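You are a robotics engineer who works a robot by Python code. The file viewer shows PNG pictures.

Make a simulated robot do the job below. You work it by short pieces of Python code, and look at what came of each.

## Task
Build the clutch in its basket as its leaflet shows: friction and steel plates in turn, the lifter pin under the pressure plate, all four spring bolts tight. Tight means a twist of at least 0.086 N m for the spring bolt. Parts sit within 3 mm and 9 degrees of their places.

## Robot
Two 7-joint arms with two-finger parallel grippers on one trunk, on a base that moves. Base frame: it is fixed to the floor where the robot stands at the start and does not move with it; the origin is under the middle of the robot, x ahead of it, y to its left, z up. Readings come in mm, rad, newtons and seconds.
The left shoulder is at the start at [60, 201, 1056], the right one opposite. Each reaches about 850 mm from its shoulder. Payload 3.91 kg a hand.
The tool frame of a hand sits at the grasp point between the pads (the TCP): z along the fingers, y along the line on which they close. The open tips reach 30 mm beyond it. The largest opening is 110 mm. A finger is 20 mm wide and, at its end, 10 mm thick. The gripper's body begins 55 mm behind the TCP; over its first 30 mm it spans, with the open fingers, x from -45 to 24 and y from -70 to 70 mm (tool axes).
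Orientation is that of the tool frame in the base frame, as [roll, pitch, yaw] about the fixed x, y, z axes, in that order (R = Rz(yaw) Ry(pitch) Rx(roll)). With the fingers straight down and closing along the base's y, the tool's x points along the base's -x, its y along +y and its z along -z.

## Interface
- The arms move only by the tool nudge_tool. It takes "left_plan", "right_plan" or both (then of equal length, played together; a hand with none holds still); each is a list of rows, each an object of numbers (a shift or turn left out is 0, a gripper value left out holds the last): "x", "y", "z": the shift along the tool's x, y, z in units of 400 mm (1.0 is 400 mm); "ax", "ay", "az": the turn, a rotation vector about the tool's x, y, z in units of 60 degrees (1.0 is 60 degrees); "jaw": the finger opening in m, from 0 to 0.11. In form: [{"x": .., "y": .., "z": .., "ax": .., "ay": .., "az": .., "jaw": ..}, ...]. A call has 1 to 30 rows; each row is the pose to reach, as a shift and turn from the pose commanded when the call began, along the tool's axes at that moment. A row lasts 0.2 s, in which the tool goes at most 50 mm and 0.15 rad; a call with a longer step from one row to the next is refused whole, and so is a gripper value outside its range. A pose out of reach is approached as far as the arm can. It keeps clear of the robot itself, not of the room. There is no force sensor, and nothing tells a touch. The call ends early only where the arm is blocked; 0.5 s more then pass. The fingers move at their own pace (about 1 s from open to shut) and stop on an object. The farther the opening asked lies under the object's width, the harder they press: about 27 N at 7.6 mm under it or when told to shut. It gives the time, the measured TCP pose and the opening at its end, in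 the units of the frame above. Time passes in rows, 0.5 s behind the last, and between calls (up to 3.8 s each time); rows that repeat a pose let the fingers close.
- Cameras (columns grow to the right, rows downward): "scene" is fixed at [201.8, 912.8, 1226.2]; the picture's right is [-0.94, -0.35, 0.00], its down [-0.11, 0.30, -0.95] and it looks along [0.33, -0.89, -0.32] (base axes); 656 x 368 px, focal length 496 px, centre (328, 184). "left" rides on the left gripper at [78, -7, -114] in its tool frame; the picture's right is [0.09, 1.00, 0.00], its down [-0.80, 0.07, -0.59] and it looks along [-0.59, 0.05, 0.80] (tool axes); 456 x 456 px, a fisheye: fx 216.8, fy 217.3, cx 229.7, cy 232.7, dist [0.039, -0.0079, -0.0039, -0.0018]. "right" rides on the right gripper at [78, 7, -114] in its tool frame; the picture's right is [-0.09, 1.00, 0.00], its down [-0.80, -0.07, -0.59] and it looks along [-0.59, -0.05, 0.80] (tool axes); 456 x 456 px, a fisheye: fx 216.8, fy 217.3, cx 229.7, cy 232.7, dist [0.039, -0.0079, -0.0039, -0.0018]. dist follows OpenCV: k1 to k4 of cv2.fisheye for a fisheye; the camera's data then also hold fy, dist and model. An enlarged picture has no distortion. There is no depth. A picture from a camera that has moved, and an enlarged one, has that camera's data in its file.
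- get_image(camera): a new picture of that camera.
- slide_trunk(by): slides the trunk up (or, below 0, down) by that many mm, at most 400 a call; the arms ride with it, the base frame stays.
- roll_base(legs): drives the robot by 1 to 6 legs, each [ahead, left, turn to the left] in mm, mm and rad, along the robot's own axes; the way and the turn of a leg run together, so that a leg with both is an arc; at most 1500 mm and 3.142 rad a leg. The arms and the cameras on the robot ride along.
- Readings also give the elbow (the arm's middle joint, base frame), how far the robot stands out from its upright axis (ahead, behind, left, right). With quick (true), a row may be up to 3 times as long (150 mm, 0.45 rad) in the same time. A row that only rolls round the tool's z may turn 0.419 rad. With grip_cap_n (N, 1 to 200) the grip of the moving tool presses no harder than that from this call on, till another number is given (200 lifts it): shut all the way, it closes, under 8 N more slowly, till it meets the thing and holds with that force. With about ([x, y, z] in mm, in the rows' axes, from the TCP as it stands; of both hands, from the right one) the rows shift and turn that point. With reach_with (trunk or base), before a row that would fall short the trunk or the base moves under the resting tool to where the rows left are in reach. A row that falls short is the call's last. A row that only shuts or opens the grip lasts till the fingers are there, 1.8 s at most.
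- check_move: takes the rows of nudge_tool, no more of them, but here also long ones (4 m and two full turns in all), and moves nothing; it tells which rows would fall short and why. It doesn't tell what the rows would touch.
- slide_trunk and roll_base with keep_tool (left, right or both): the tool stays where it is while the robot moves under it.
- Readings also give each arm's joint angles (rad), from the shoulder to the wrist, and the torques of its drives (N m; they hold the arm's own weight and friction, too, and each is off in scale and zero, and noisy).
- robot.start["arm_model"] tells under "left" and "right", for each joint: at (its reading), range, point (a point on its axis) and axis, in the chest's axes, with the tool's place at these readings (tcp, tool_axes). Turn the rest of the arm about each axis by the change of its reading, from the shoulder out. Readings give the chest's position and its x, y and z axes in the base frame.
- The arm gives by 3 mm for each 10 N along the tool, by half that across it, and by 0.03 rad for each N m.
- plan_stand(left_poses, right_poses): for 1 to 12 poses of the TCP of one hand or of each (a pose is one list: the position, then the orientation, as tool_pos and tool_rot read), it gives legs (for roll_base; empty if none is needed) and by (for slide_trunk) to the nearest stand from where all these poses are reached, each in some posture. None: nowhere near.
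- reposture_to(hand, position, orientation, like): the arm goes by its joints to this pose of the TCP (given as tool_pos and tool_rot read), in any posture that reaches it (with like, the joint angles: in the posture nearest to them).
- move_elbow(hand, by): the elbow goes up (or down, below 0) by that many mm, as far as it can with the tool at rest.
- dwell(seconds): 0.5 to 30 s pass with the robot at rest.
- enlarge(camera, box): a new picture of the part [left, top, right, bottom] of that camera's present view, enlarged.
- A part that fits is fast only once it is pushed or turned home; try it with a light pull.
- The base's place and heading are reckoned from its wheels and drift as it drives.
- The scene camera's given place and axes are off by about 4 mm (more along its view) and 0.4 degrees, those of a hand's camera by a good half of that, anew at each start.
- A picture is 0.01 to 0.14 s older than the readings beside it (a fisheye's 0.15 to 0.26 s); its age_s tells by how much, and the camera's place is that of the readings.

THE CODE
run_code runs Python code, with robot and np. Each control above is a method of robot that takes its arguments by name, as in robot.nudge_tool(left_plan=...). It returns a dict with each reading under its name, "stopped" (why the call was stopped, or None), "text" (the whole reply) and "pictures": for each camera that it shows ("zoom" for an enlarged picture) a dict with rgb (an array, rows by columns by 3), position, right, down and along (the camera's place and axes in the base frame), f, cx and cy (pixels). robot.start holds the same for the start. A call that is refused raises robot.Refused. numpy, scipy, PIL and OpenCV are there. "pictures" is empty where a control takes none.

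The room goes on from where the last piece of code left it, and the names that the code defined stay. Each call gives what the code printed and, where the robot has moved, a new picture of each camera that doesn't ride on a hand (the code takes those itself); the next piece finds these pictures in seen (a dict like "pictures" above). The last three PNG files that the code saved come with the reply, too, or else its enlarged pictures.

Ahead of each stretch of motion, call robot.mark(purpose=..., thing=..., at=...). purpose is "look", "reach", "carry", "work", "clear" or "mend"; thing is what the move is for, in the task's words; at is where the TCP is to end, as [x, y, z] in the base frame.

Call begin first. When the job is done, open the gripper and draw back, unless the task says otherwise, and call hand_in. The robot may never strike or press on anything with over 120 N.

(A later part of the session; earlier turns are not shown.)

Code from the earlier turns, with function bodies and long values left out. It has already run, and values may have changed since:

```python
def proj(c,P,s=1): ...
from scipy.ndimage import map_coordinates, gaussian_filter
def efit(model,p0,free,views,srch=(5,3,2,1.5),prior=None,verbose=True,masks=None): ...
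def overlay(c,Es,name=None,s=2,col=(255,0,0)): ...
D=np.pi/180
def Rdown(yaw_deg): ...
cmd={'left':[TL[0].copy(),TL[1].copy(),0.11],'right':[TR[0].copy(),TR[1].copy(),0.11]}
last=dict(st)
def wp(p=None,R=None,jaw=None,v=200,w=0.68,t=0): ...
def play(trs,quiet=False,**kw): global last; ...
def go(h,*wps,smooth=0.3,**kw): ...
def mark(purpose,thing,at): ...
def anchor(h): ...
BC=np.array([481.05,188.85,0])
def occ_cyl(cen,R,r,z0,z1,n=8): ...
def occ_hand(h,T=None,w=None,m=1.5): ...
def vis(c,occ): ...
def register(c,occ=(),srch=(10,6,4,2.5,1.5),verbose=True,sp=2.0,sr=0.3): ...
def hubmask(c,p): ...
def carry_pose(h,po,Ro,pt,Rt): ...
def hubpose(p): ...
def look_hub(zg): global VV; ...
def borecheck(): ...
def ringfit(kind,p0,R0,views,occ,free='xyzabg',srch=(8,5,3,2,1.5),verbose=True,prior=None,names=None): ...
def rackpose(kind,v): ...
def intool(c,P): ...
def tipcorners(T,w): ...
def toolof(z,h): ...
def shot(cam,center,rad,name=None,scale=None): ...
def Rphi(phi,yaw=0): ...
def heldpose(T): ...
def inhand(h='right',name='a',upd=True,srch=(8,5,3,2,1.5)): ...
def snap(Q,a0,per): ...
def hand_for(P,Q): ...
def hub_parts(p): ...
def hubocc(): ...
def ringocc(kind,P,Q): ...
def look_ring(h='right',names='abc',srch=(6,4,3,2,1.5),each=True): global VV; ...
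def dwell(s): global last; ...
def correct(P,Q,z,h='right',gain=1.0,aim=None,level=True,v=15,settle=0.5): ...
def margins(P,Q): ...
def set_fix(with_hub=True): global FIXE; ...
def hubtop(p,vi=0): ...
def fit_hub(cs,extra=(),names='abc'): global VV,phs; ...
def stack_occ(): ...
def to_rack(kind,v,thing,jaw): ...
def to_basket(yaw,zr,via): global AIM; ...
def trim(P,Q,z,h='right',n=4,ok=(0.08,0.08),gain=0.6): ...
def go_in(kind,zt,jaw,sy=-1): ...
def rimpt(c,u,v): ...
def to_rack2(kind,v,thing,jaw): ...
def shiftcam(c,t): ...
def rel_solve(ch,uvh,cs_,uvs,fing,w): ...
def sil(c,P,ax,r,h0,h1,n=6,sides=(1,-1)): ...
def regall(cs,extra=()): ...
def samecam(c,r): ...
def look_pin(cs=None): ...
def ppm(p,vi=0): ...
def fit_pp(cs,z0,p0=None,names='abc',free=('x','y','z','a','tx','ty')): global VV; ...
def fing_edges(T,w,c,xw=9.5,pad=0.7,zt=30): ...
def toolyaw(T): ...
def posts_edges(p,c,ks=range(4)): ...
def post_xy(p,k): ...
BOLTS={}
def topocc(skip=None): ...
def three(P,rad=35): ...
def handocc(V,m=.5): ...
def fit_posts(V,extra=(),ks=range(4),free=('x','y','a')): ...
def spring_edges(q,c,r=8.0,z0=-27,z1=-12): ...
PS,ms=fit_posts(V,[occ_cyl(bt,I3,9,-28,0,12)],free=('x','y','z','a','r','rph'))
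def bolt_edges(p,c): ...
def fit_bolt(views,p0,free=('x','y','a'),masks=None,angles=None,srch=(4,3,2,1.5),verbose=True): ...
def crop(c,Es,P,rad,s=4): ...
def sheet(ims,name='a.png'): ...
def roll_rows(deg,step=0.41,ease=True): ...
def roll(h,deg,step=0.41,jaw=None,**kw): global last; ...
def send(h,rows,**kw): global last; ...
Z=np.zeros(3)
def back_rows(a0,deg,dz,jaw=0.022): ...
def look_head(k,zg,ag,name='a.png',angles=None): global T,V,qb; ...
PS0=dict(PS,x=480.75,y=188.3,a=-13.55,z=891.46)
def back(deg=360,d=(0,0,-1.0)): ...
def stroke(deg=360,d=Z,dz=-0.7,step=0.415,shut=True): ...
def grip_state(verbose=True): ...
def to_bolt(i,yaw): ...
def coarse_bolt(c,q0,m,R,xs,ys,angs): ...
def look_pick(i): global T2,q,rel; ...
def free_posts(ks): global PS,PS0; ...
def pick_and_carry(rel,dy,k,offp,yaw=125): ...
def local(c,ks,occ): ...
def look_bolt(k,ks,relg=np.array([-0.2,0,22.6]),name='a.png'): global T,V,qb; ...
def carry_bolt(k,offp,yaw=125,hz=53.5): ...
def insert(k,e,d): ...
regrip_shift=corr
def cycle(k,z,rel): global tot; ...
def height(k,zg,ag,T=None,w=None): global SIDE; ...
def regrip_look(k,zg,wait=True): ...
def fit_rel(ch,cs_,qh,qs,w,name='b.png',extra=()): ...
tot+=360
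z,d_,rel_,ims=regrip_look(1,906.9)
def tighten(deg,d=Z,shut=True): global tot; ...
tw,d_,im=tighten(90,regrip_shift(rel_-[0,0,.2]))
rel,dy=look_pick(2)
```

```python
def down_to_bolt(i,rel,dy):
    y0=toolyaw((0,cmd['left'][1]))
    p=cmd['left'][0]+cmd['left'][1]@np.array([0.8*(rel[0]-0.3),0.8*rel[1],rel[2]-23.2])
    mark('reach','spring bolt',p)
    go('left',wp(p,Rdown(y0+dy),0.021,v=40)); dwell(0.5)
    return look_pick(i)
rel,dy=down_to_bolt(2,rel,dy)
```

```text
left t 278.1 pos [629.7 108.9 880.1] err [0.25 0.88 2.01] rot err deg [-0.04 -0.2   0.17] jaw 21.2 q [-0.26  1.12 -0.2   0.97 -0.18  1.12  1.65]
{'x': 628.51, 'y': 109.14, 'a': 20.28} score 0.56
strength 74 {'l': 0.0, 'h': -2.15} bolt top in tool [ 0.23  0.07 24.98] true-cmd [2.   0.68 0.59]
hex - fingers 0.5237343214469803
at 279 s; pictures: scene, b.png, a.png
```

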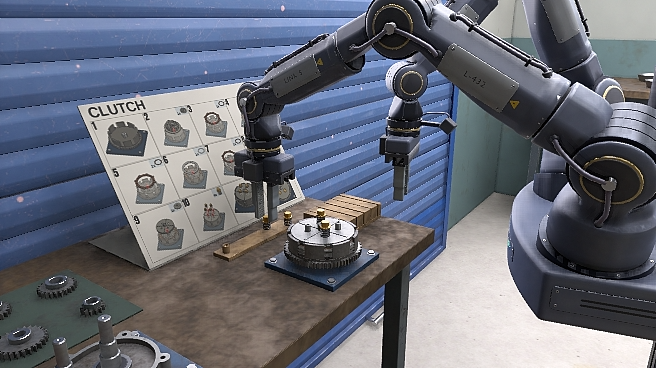

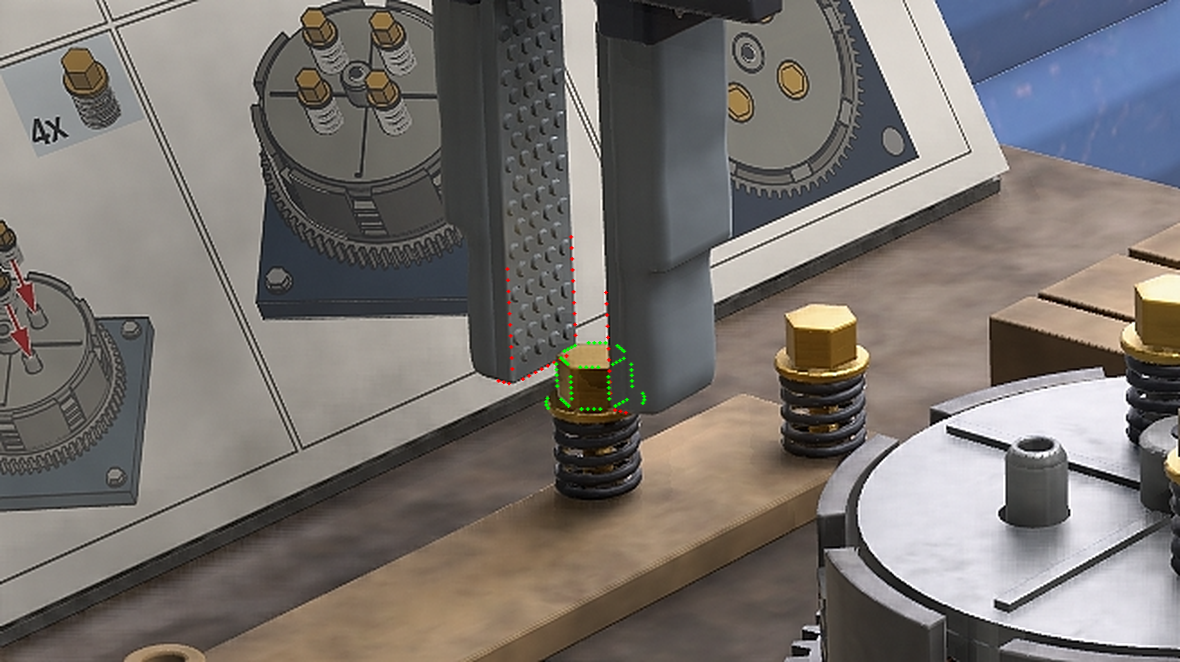

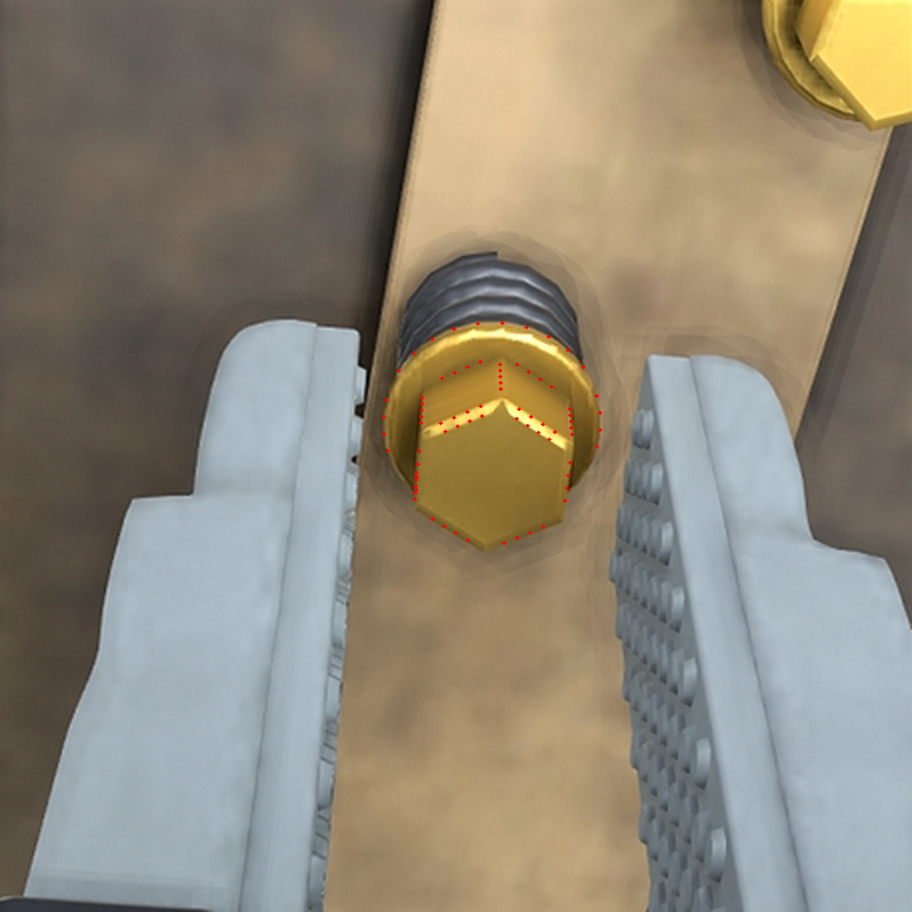

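```python
R=cmd['left'][1]; p=cmd['left'][0]+[0,0,-1.3]
mark('reach','spring bolt',p)
play({'left':[(p,R,0.019),(p,R,0.019),(p,R,0.0)]})
carry_bolt(0,np.array([1.3,2.5,0.2]),hz=54)
e1,e2=look_bolt(0,[0,2],np.array([-0.1,0,24]))
```

```text
left t 279.8 pos [627.9 108.8 879.1] err [-1.55  0.78  2.31] rot err deg [-0.05  0.04 -0.23] jaw 11.0 q [-0.26  1.12 -0.2   0.97 -0.18  1.12  1.64]
left t 282.5 pos [499.9 202.3 946.9] err [-2.03  3.56  1.64] rot err deg [-0.26 -0.22 -0.23] jaw 11.0 q [-0.38  0.63 -0.43  1.62 -0.12  0.93  2.27]
left local shift [0. 0.] n 28
right local shift [0.36 0.14] n 45
{'x': 502.41, 'y': 201.55, 'z': 922.28, 'a': 124.81} score 0.6
true-cmd [0.04 3.57 1.16] in tool [ 0.69  0.01 24.15] bolt - post [-0.82  0.31 30.82] tool z axis [   0.19   -0.77 -100.  ] yaw 124.95094821525595
spring - post [-1.13  0.56] r 7.86
at 283 s; pictures: scene, a.png
```

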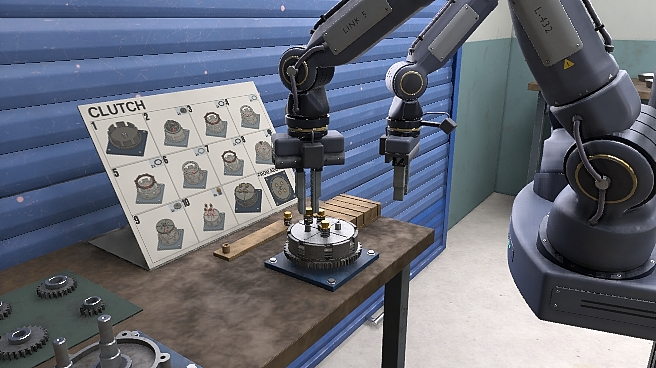

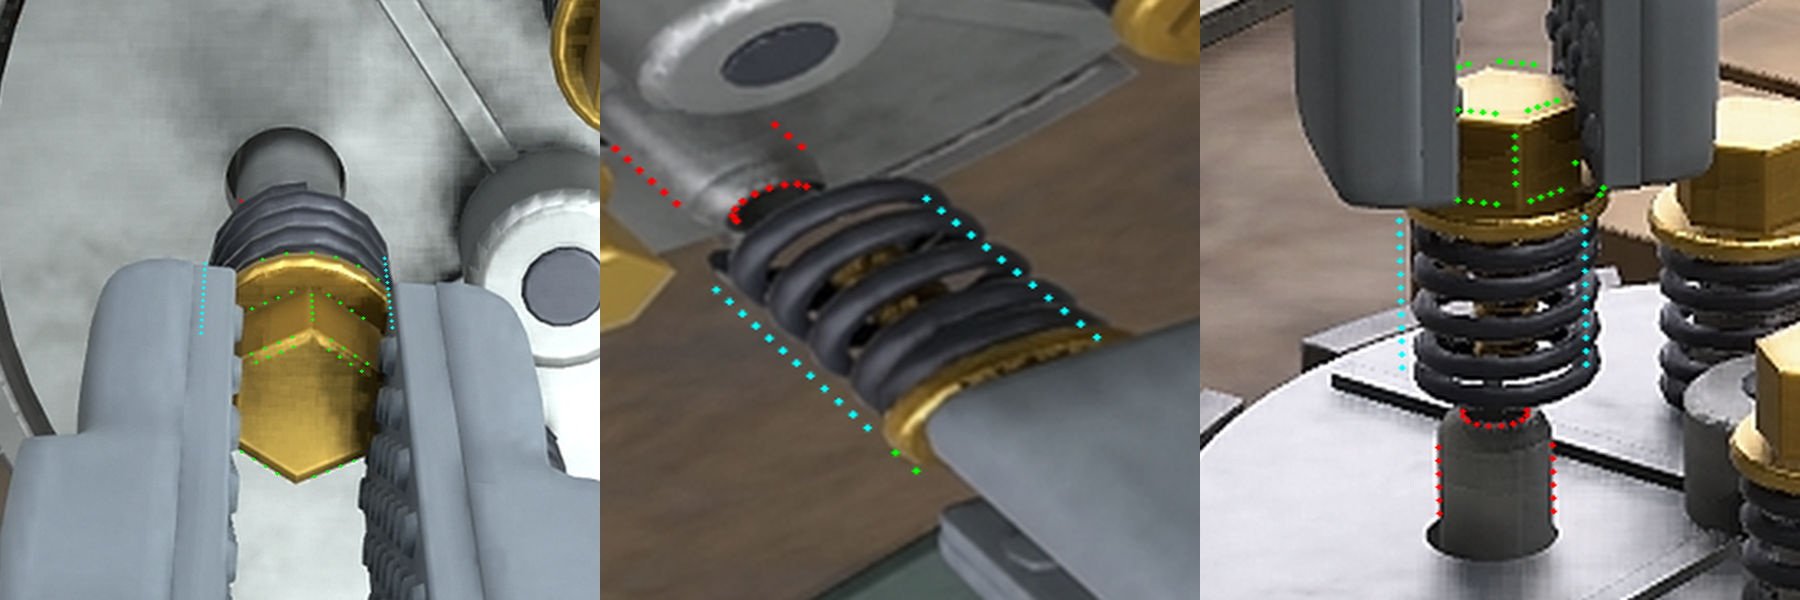

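```python
p=cmd['left'][0]+[0.8,-0.5,-2.6]
mark('carry','spring bolt',p+[0,0,-8.5])
go('left',wp(p,v=12)); dwell(0.5)
e1,e2=look_bolt(0,[0,2],np.array([0.4,0,24.6]))
```

```text
left t 284.0 pos [501.8 199.5 943.9] err [-0.93  1.26  1.24] rot err deg [-0.18 -0.45 -0.23] jaw 11.0 q [-0.38  0.64 -0.43  1.62 -0.12  0.93  2.27]
left local shift [0. 0.] n 28
right local shift [0.49 0.2 ] n 36
{'x': 504.15, 'y': 200.23, 'z': 918.45, 'a': 124.69} score 0.58
true-cmd [1.15 2.49 0.74] in tool [ 0.3   0.03 24.95] bolt - post [ 0.92 -1.01 26.99] tool z axis [  0.49  -0.94 -99.99] yaw 124.88407046409428
spring - post [ 0.74 -1.83] r 7.98
at 285 s; pictures: scene, a.png
```

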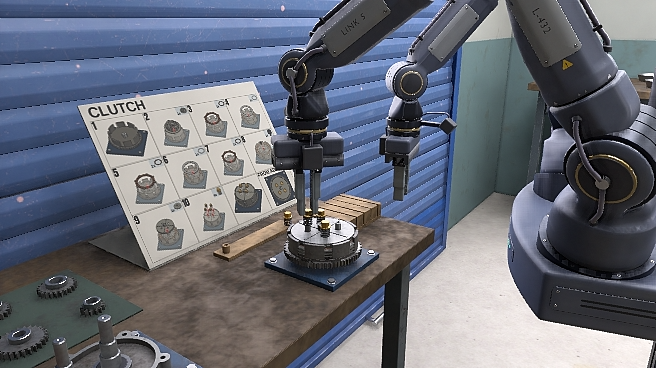

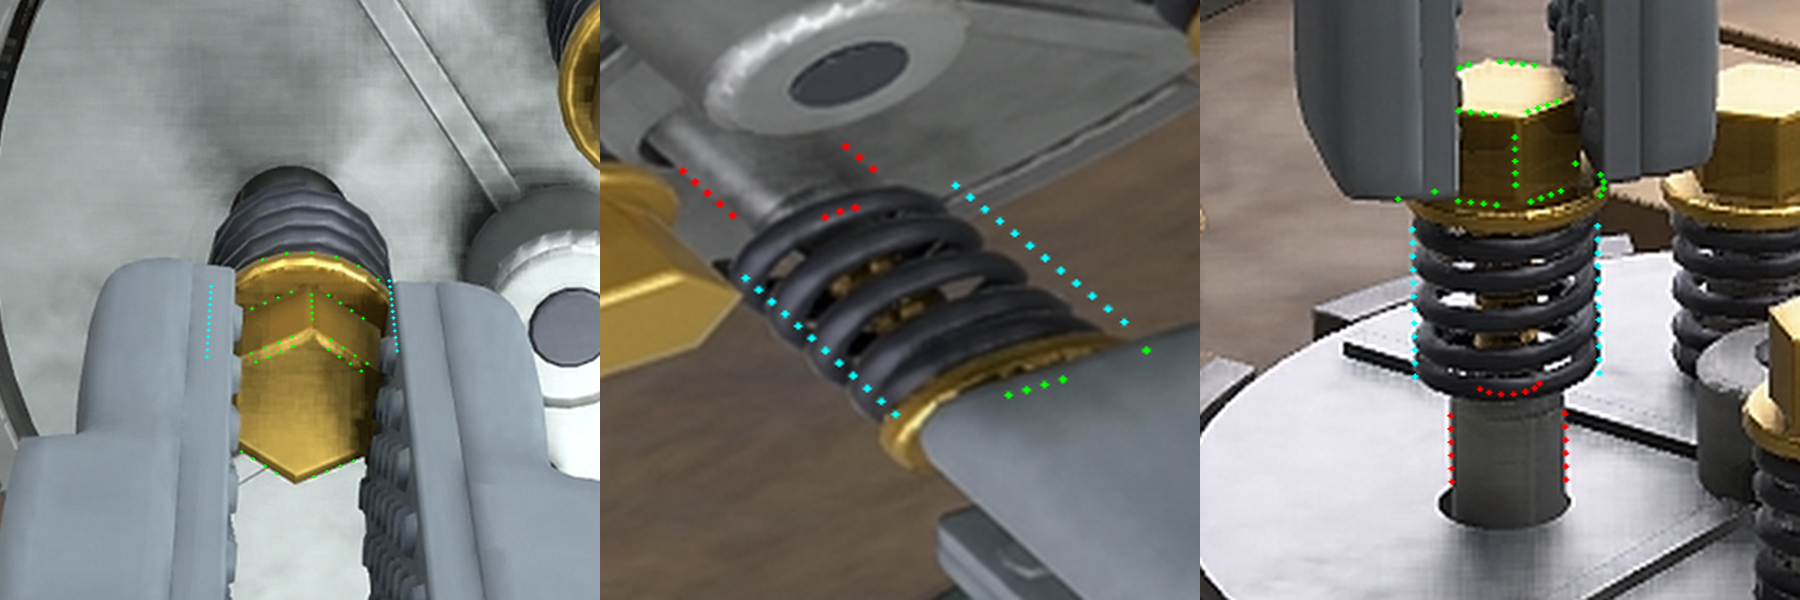

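```python
p=cmd['left'][0]+[-0.45,0.6,-2.5]
mark('carry','spring bolt',p+[0,0,-5])
go('left',wp(p,v=12)); dwell(0.5)
e1,e2=look_bolt(0,[0,2],np.array([0.3,0,24.9]))
```

```text
left t 285.4 pos [502.4 202.1 941.2] err [0.12 3.26 1.04] rot err deg [-0.15 -0.29 -0.18] jaw 11.0 q [-0.37  0.65 -0.43  1.62 -0.12  0.92  2.27]
left local shift [0. 0.] n 28
right local shift [0.25 0.2 ] n 30
{'x': 504.14, 'y': 201.06, 'z': 915.22, 'a': 124.72} score 0.57
true-cmd [ 1.54  2.75 -0.1 ] in tool [ 0.39  0.01 24.85] bolt - post [ 0.91 -0.18 23.76] tool z axis [   0.4    -0.83 -100.  ] yaw 124.90500324532097
spring - post [ 0.65 -0.71] r 7.96
at 286 s; pictures: scene, a.png
```

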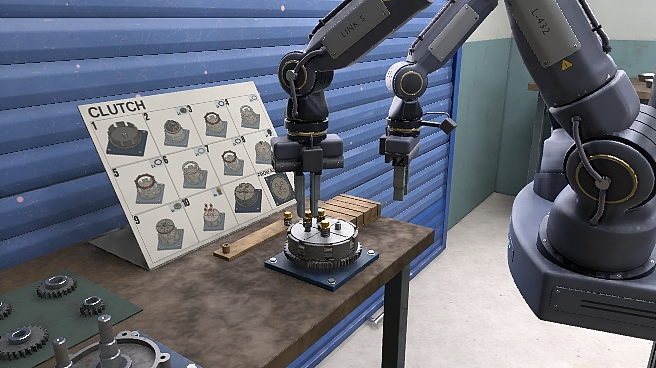

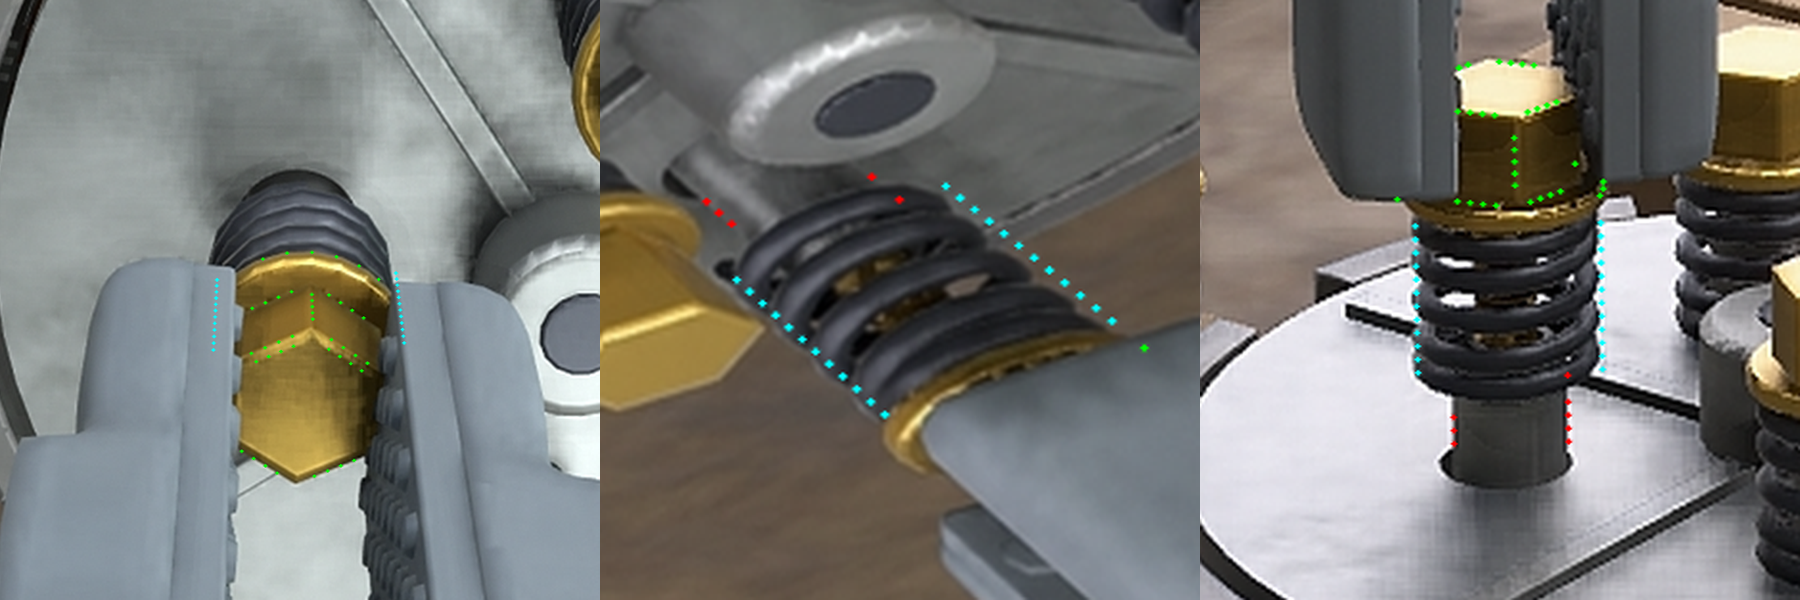

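```python
p=cmd['left'][0]+[-0.5,0.45,-0.5]; p2=p+[0,0,-(e1[2]-19.3)-2.3+0.5]
mark('carry','spring bolt',p2+[0,0,2.3])
go('left',wp(p,t=0.3),wp(p2,v=10),smooth=0.2); dwell(0.5)
z,im=height(0,911,125); print(last['left_joint torques'])
e1,e2=look_bolt(0,[0,2],np.array([0.3,0,24.9])); im.save('b.png')
```

```text
left t 287.1 pos [501.5 203.6 937.2] err [-0.28  4.31  3.8 ] rot err deg [-0.32 -0.34 -0.35] jaw 11.0 q [-0.37  0.65 -0.43  1.63 -0.12  0.91  2.26]
head top 911.00 side -0.45 strength 27 n 27
[-6.81, -7.42, 1.56, -3.62, 0.07, 0.05, -0.1]
left local shift [0. 0.] n 28
right local shift [0.3  0.23] n 28
{'x': 503.49, 'y': 201.68, 'z': 911.15, 'a': 124.69} score 0.61
true-cmd [1.44 2.9  2.59] in tool [ 0.36 -0.01 24.85] bolt - post [ 0.26  0.44 19.69] tool z axis [   0.25   -0.89 -100.  ] yaw 124.90051953986354
spring - post [-0.21  0.02] r 7.85
at 288 s; pictures: scene, a.png, b.png
```

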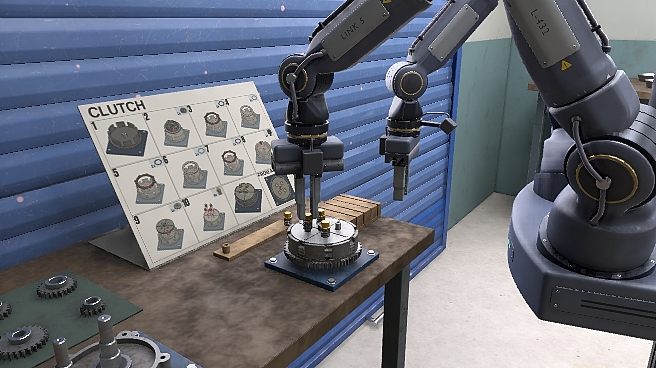

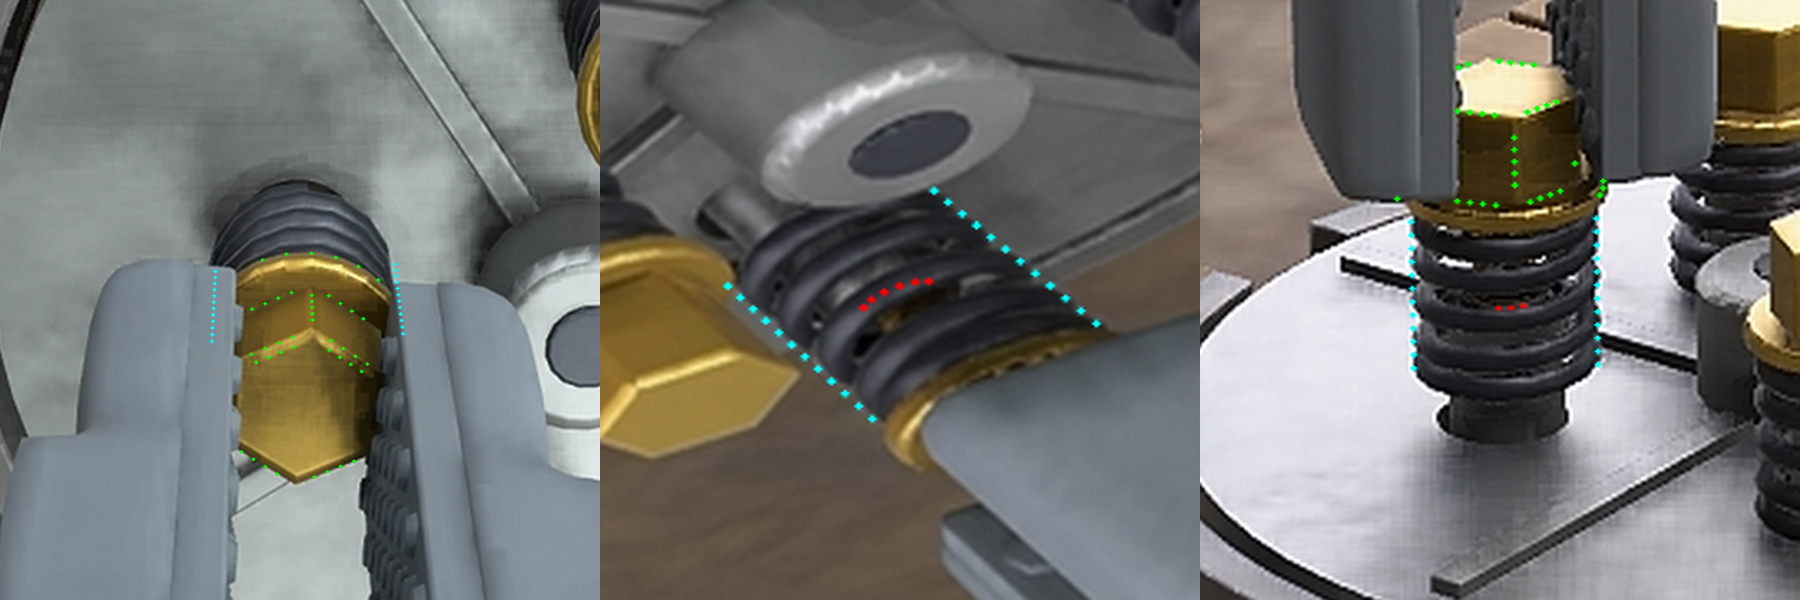

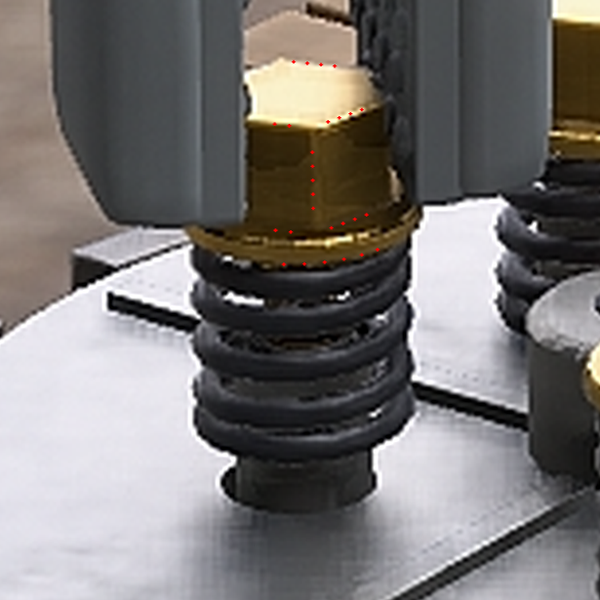

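```python
mark('work','spring bolt',cmd['left'][0]+[0,0,-1])
send('left',[(Z,a/D,0.0) for a in roll_rows(330,0.415)]); tot=330
back(360,(0,0,0.7))
z,d_,rel_,ims=regrip_look(0,910); sheet(ims,'b.png')
assert z<910.5 and abs(d_)<7 and np.hypot(*rel_[:2])<3 and 20.5<rel_[2]<25.5
z,rel_=cycle(0,z,rel_); print(tot)
```

```text
t 291.0 err [0.22 2.71 1.2 ] rot err [-0.17 -0.3   0.13] jaw 11.0 q [ 0.45  0.75  0.78  1.63 -0.93  1.2  -2.91] tq [-6.3, -8.7, 5.18, -1.62, 0.33, 0.04, -0.18]
t 295.3 err [1.02 0.71 1.2 ] rot err [-0.23 -0.15  0.42] jaw 21.9 q [-0.45  0.69 -0.55  1.63 -0.01  0.9   2.72] tq [-6.8, -8.37, 0.78, -4.6, -0.17, 0.09, -0.2]
head top 910.10 side 0.15 strength 28 n 40
strength 61 {'l': 0.15, 'h': 0.7} bolt top in tool [ 0.45 -0.59 23.61] true-cmd [ 0.45  1.54 -0.39]
hex - fingers 0.4
t 300.1 err [-0.38  3.21  0.6 ] rot err [-0.18 -0.17 -0.44] jaw 10.9 q [ 0.45  0.76  0.77  1.63 -0.93  1.2  -2.92] tq [-6.32, -9.1, 4.94, -3.01, -0.16, 0.22, -0.14]
t 304.3 err [-1.58  2.31  1.7 ] rot err [-0.13 -0.07 -0.21] jaw 21.9 q [-0.45  0.69 -0.56  1.62 -0.01  0.91  2.71] tq [-6.52, -7.87, 0.83, -4.52, 0.02, -0.06, -0.08]
head top 908.90 side 0.15 strength 29 n 40
strength 61 {'l': -0.45, 'h': -0.5} bolt top in tool [ 0.34 -1.16 22.56] true-cmd [ 0.93  1.27 -1.63]
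hex - fingers 1.7
690
at 305 s; pictures: scene, b.png, a.png
```

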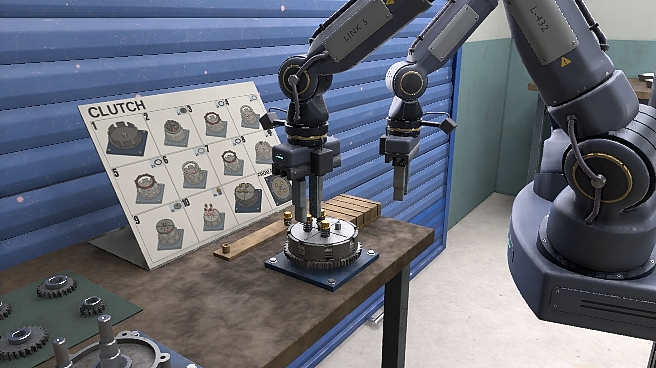

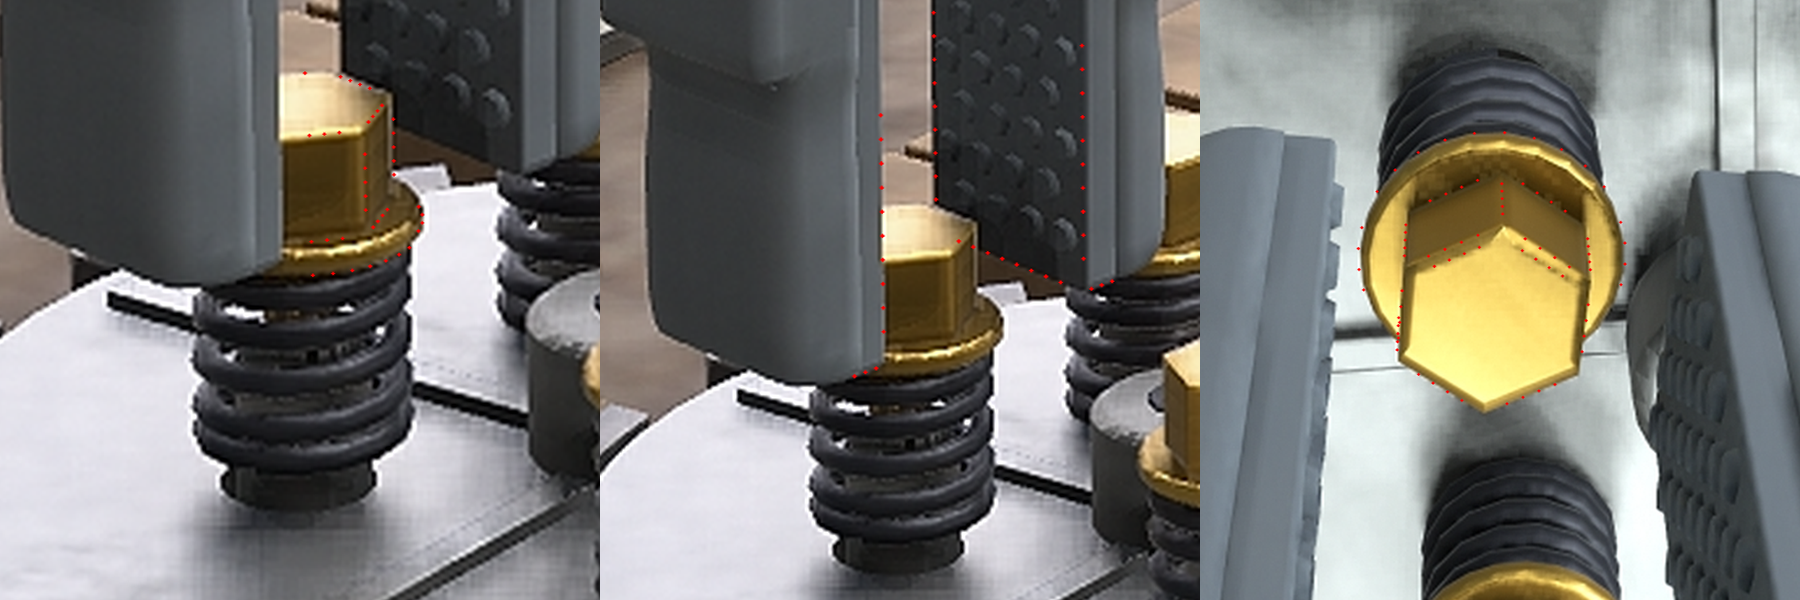

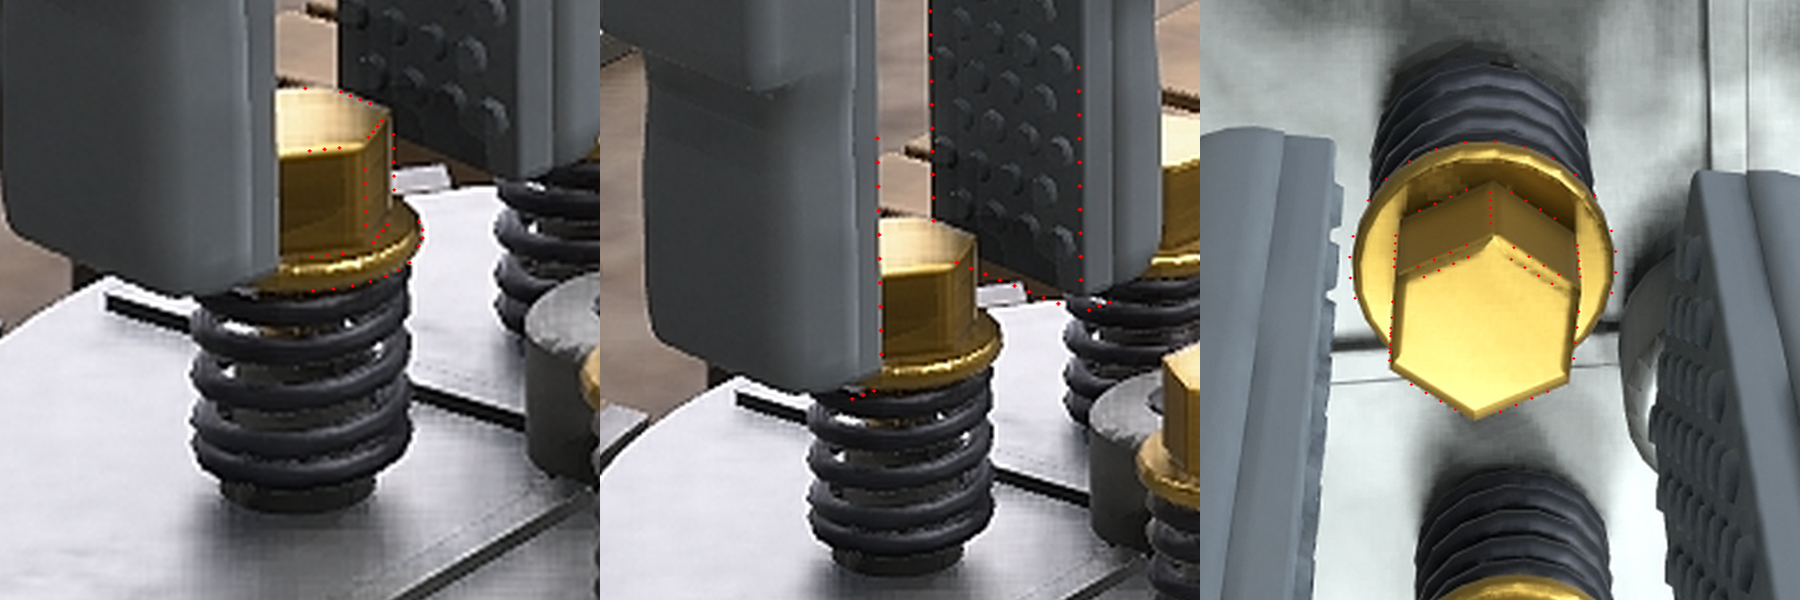

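```python
def kin(rel):
    zk=cmd['left'][0][2]-0.5-(911.0-tot/360); print('tip depth: picture %.1f, by count %.1f'%(rel[2],zk))
    r=rel.copy()
    if abs(rel[2]-zk)>0.9: r[0]-=0.55*(zk-rel[2]); r[2]=zk
    return r
for _ in range(2):
    z,rel_=cycle(0,911-tot/360,kin(rel_))
print(tot); rel_=kin(rel_)
```

```text
tip depth: picture 22.6, by count 23.5
t 310.1 err [-0.17  1.83  0.3 ] rot err [-0.1  -0.14 -0.21] jaw 10.8 q [ 0.46  0.77  0.79  1.63 -0.95  1.21 -2.91] tq [-8.05, -10.19, 6.25, -3.36, 0.08, -0.27, -0.05]
t 314.3 err [0.03 1.63 1.7 ] rot err [-0.06 -0.48 -0.27] jaw 22.0 q [-0.44  0.68 -0.54  1.63 -0.02  0.89  2.72] tq [-6.27, -8.23, 0.8, -4.05, -0.09, -0.05, -0.18]
head top 907.38 side 0.30 strength 28 n 40
strength 65 {'l': 0.3, 'h': 1.45} bolt top in tool [-0.19  0.3  24.27] true-cmd [ 0.84  1.31 -0.45]
hex - fingers 0.1
tip depth: picture 24.3, by count 23.5
t 319.3 err [-0.57  2.73  0.17] rot err [-0.09 -0.4  -0.55] jaw 11.1 q [ 0.47  0.77  0.8   1.64 -0.96  1.2  -2.9 ] tq [-6.46, -10.03, 5.95, -2.35, 0.18, 0.96, -0.16]
t 323.7 err [-0.47  2.43  1.17] rot err [-0.18 -0.04 -0.21] jaw 21.8 q [-0.43  0.69 -0.53  1.63 -0.03  0.89  2.72] tq [-6.92, -8.46, 0.85, -4.43, 0.03, 0.2, -0.03]
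head top 906.68 side 0.30 strength 30 n 40
strength 79 {'l': 0.0, 'h': -0.5} bolt top in tool [-0.28 -1.11 22.56] true-cmd [ 0.73  0.1  -0.58]
hex - fingers 0.7
1410
tip depth: picture 22.6, by count 22.2
at 324 s; pictures: scene, a.png
```

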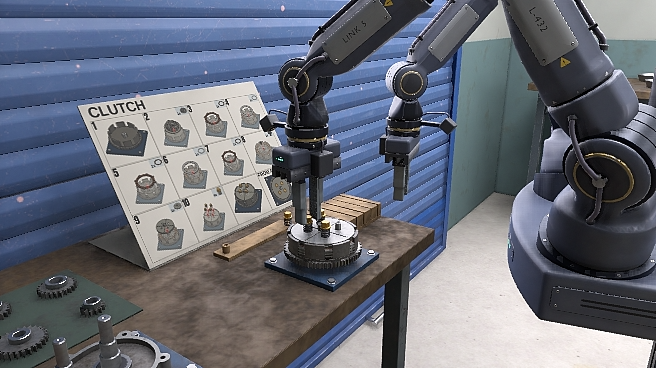

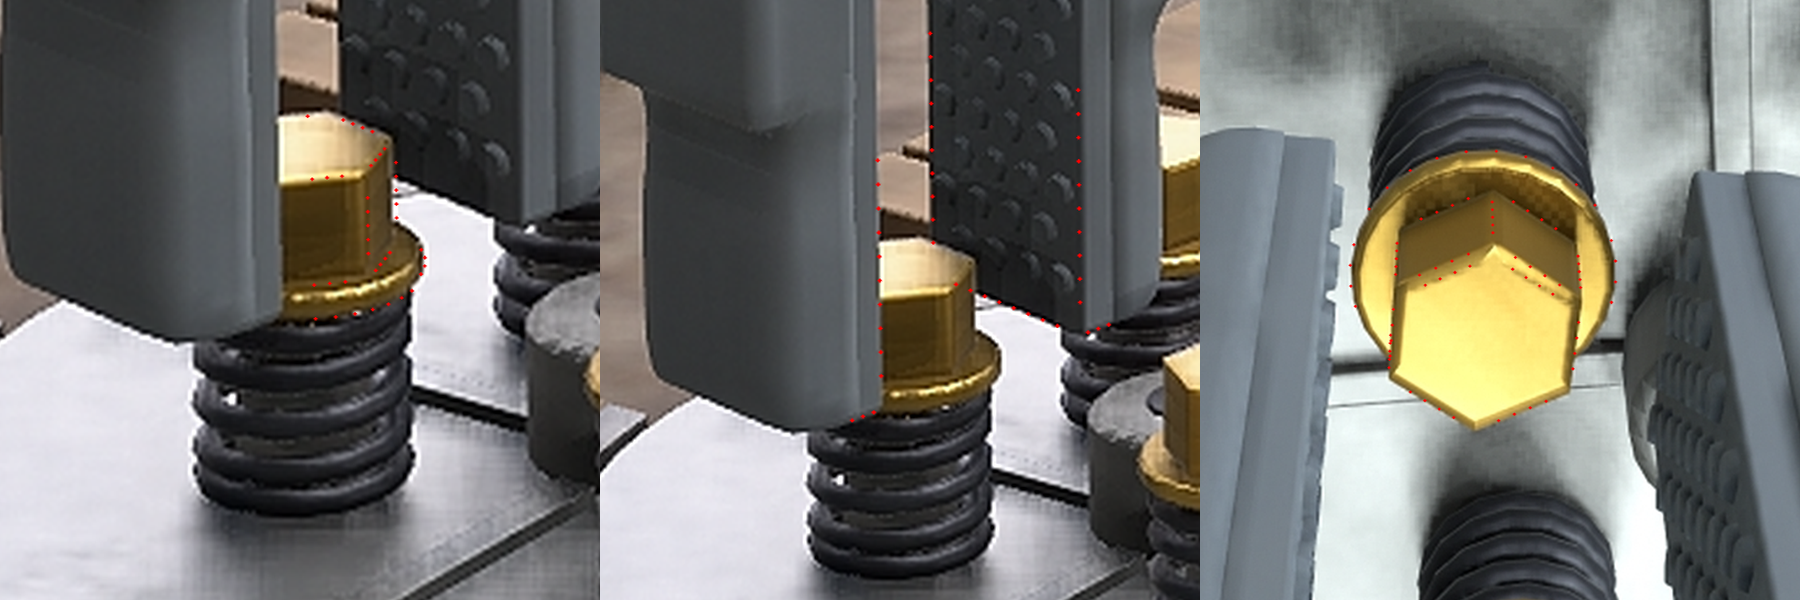

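```python
mark('work','spring bolt',cmd['left'][0])
tw,d_,im=tighten(90,regrip_shift(rel_-[0,0,.2])); im.save('c.png')
```

```text
t 327.5 err [0.1  1.16 0.73] rot err [-0.44 -0.4   0.01] jaw 10.9 q [-0.16  0.63 -0.14  1.63 -0.33  0.92  1.38] tq [-5.46, -9.44, 1.7, -4.41, -0.82, 0.28, -0.42]
total 1500 twist over idle 0.29 jaw 10.9
hex - fingers 3.8 deg (coarse 8) in tool [-0.2  -0.04 22.6 ]
at 327 s; pictures: scene, c.png
```

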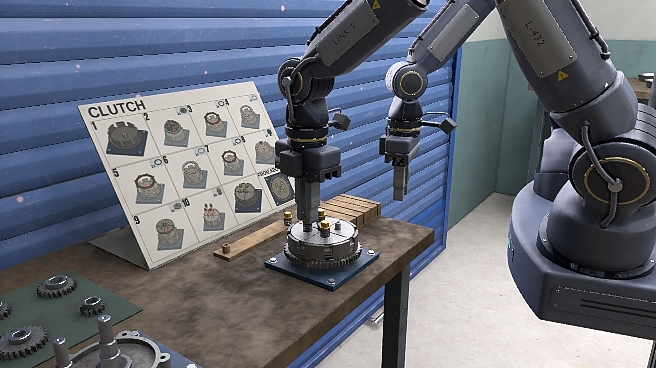

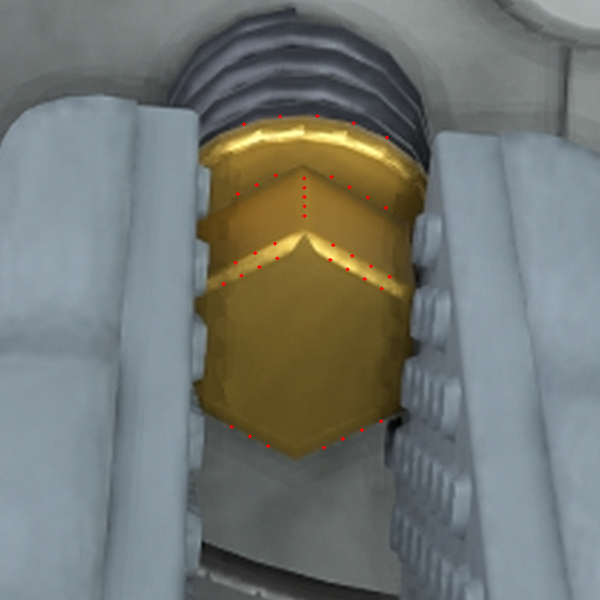

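```python
offb=np.array([1.9,1.0,-0.6])
to_bolt(3,70)
rel,dy=look_pick(3)
BOLTS[0]=post_xy(PS0,0)*[1,1,0]+[0,0,906.8]
P=post_xy(PS,2); wr=shot('right',BC+[0,0,875],85); zr=shot('right',P,30); s=shot('scene',P,40)
rr,=regall([wr],topocc()); Vs=[samecam(zr,rr),s]; oc=topocc()+occ_hand('right',Vs[0]['tool']); ms=[vis(c,oc) for c in Vs]
PS=efit(lambda p,vi:posts_edges(p,Vs[vi],[2]),PS,['x','y'],Vs,srch=(5,3,2,1.5),masks=ms); PS0=dict(PS); print(post_xy(PS,2))
sheet([crop(c,[posts_edges(PS,c,[2])[m(0,posts_edges(PS,c,[2])[:,0])]],P,30,s=3) for c,m in zip(Vs,ms)],'c.png')
```

```text
left t 331.5 pos [597.5  77.5 891.9] err [-0.44  2.14  1.6 ] rot err deg [ 0.15 -0.09  0.11] jaw 24.1 q [-0.31  1.04 -0.13  1.13 -0.26  1.07  1.59]
{'x': 597.69, 'y': 77.36, 'a': 9.66} score 0.64
strength 73 {'l': 0.0, 'h': -2.45} bolt top in tool [-0.01 -1.36 37.34] true-cmd [0.56 1.45 0.74]
hex - fingers -0.06297277129974788
{'x': 480.57, 'y': 188.57} n 49 med 0.4
[457.9  175.71 891.46]
at 332 s; pictures: scene, b.png, a.png, c.png
```

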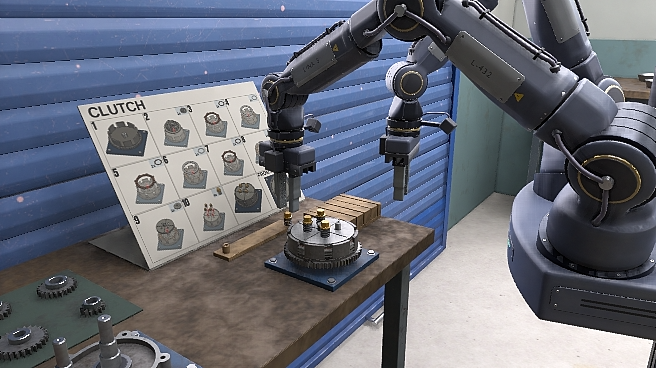

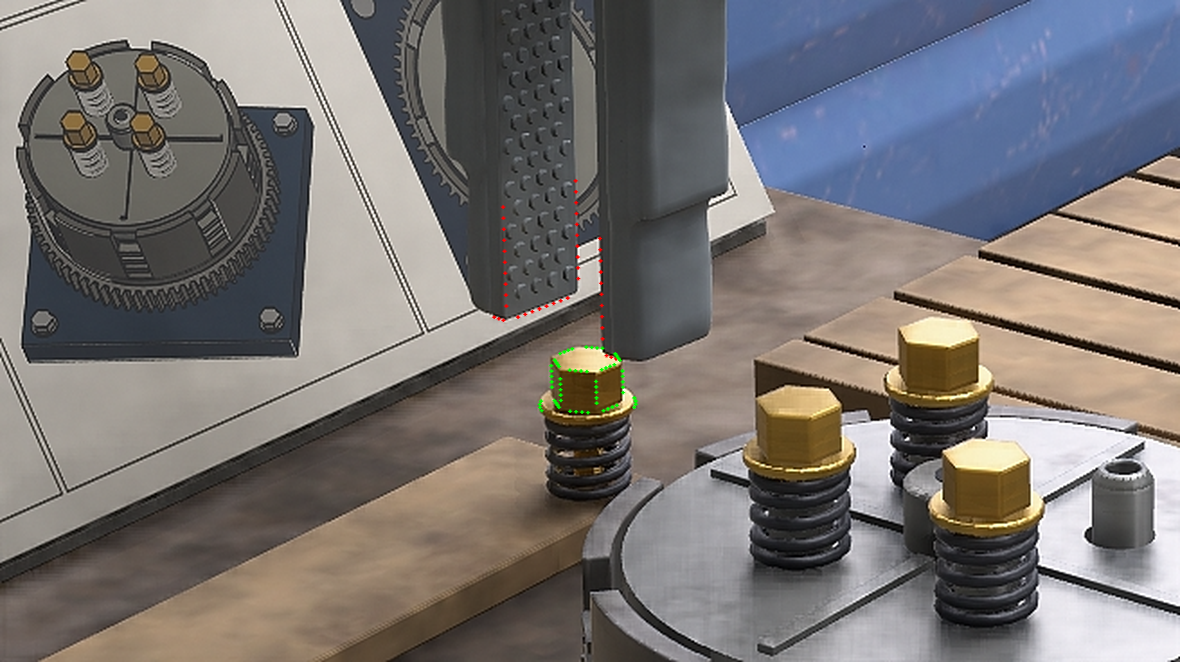

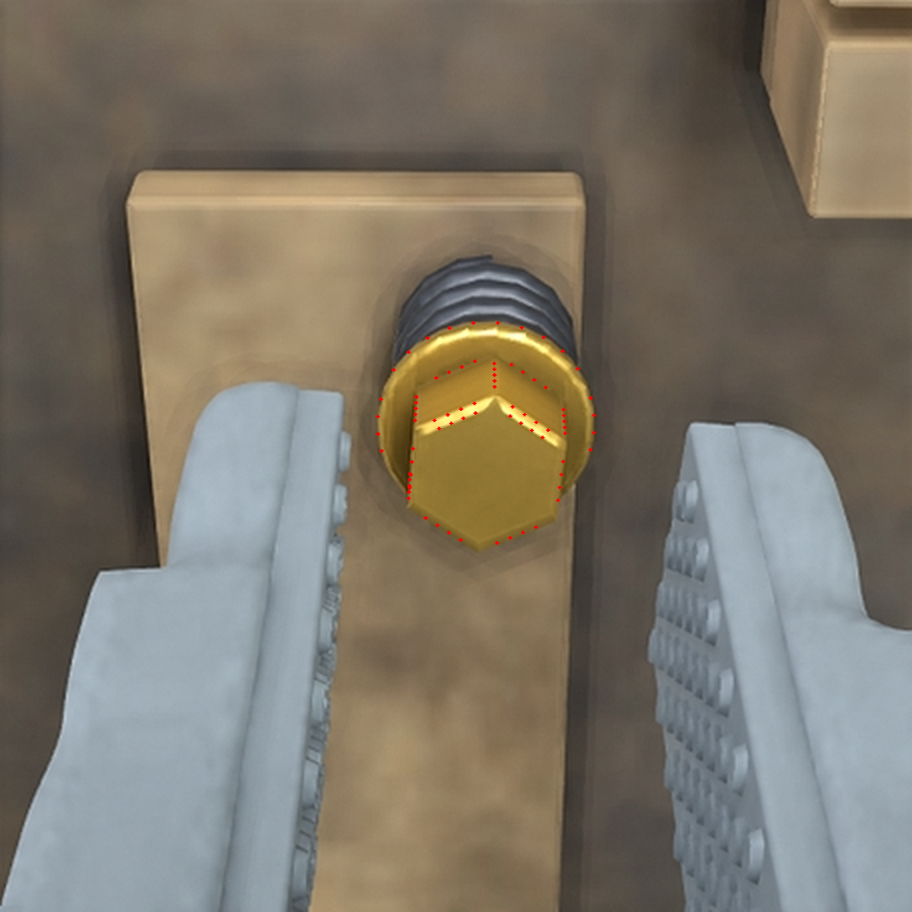

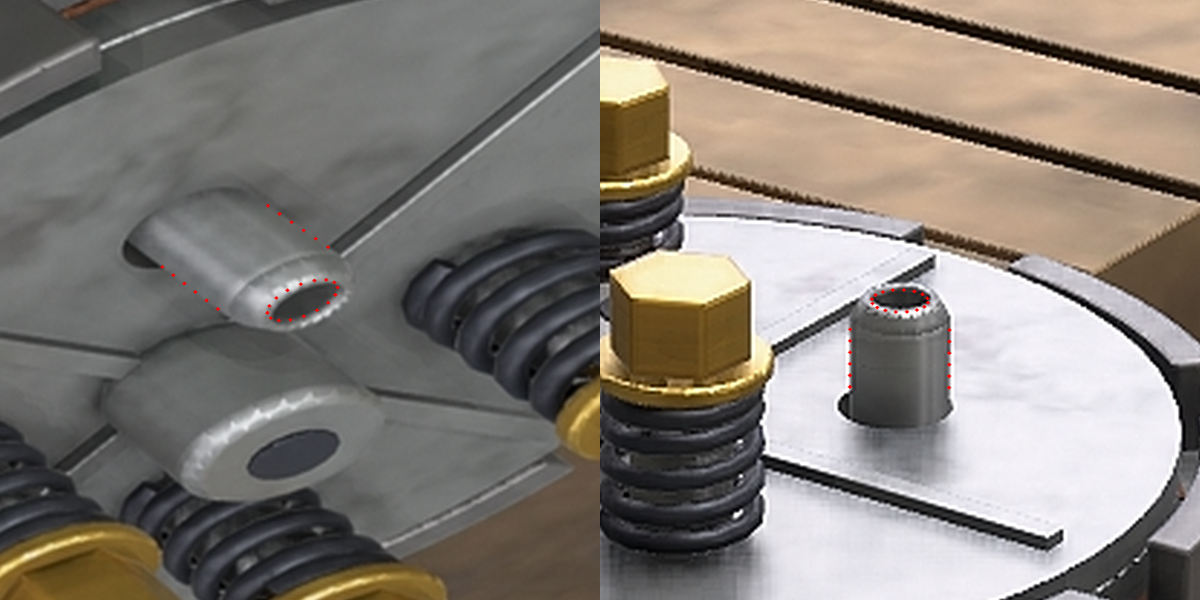

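```python
rel,dy=down_to_bolt(3,rel,dy)
```

```text
left t 333.3 pos [597.5  77.6 879. ] err [-1.55  2.38  2.84] rot err deg [ 0.1  -0.07  0.17] jaw 21.1 q [-0.3   1.07 -0.14  1.12 -0.26  1.05  1.59]
{'x': 598.32, 'y': 76.36, 'a': 9.78} score 0.57
strength 62 {'l': -0.15, 'h': -2.45} bolt top in tool [ 0.74 -0.59 23.75] true-cmd [0.63 2.12 1.29]
hex - fingers -0.02342645359351536
at 334 s; pictures: scene, b.png, a.png
```

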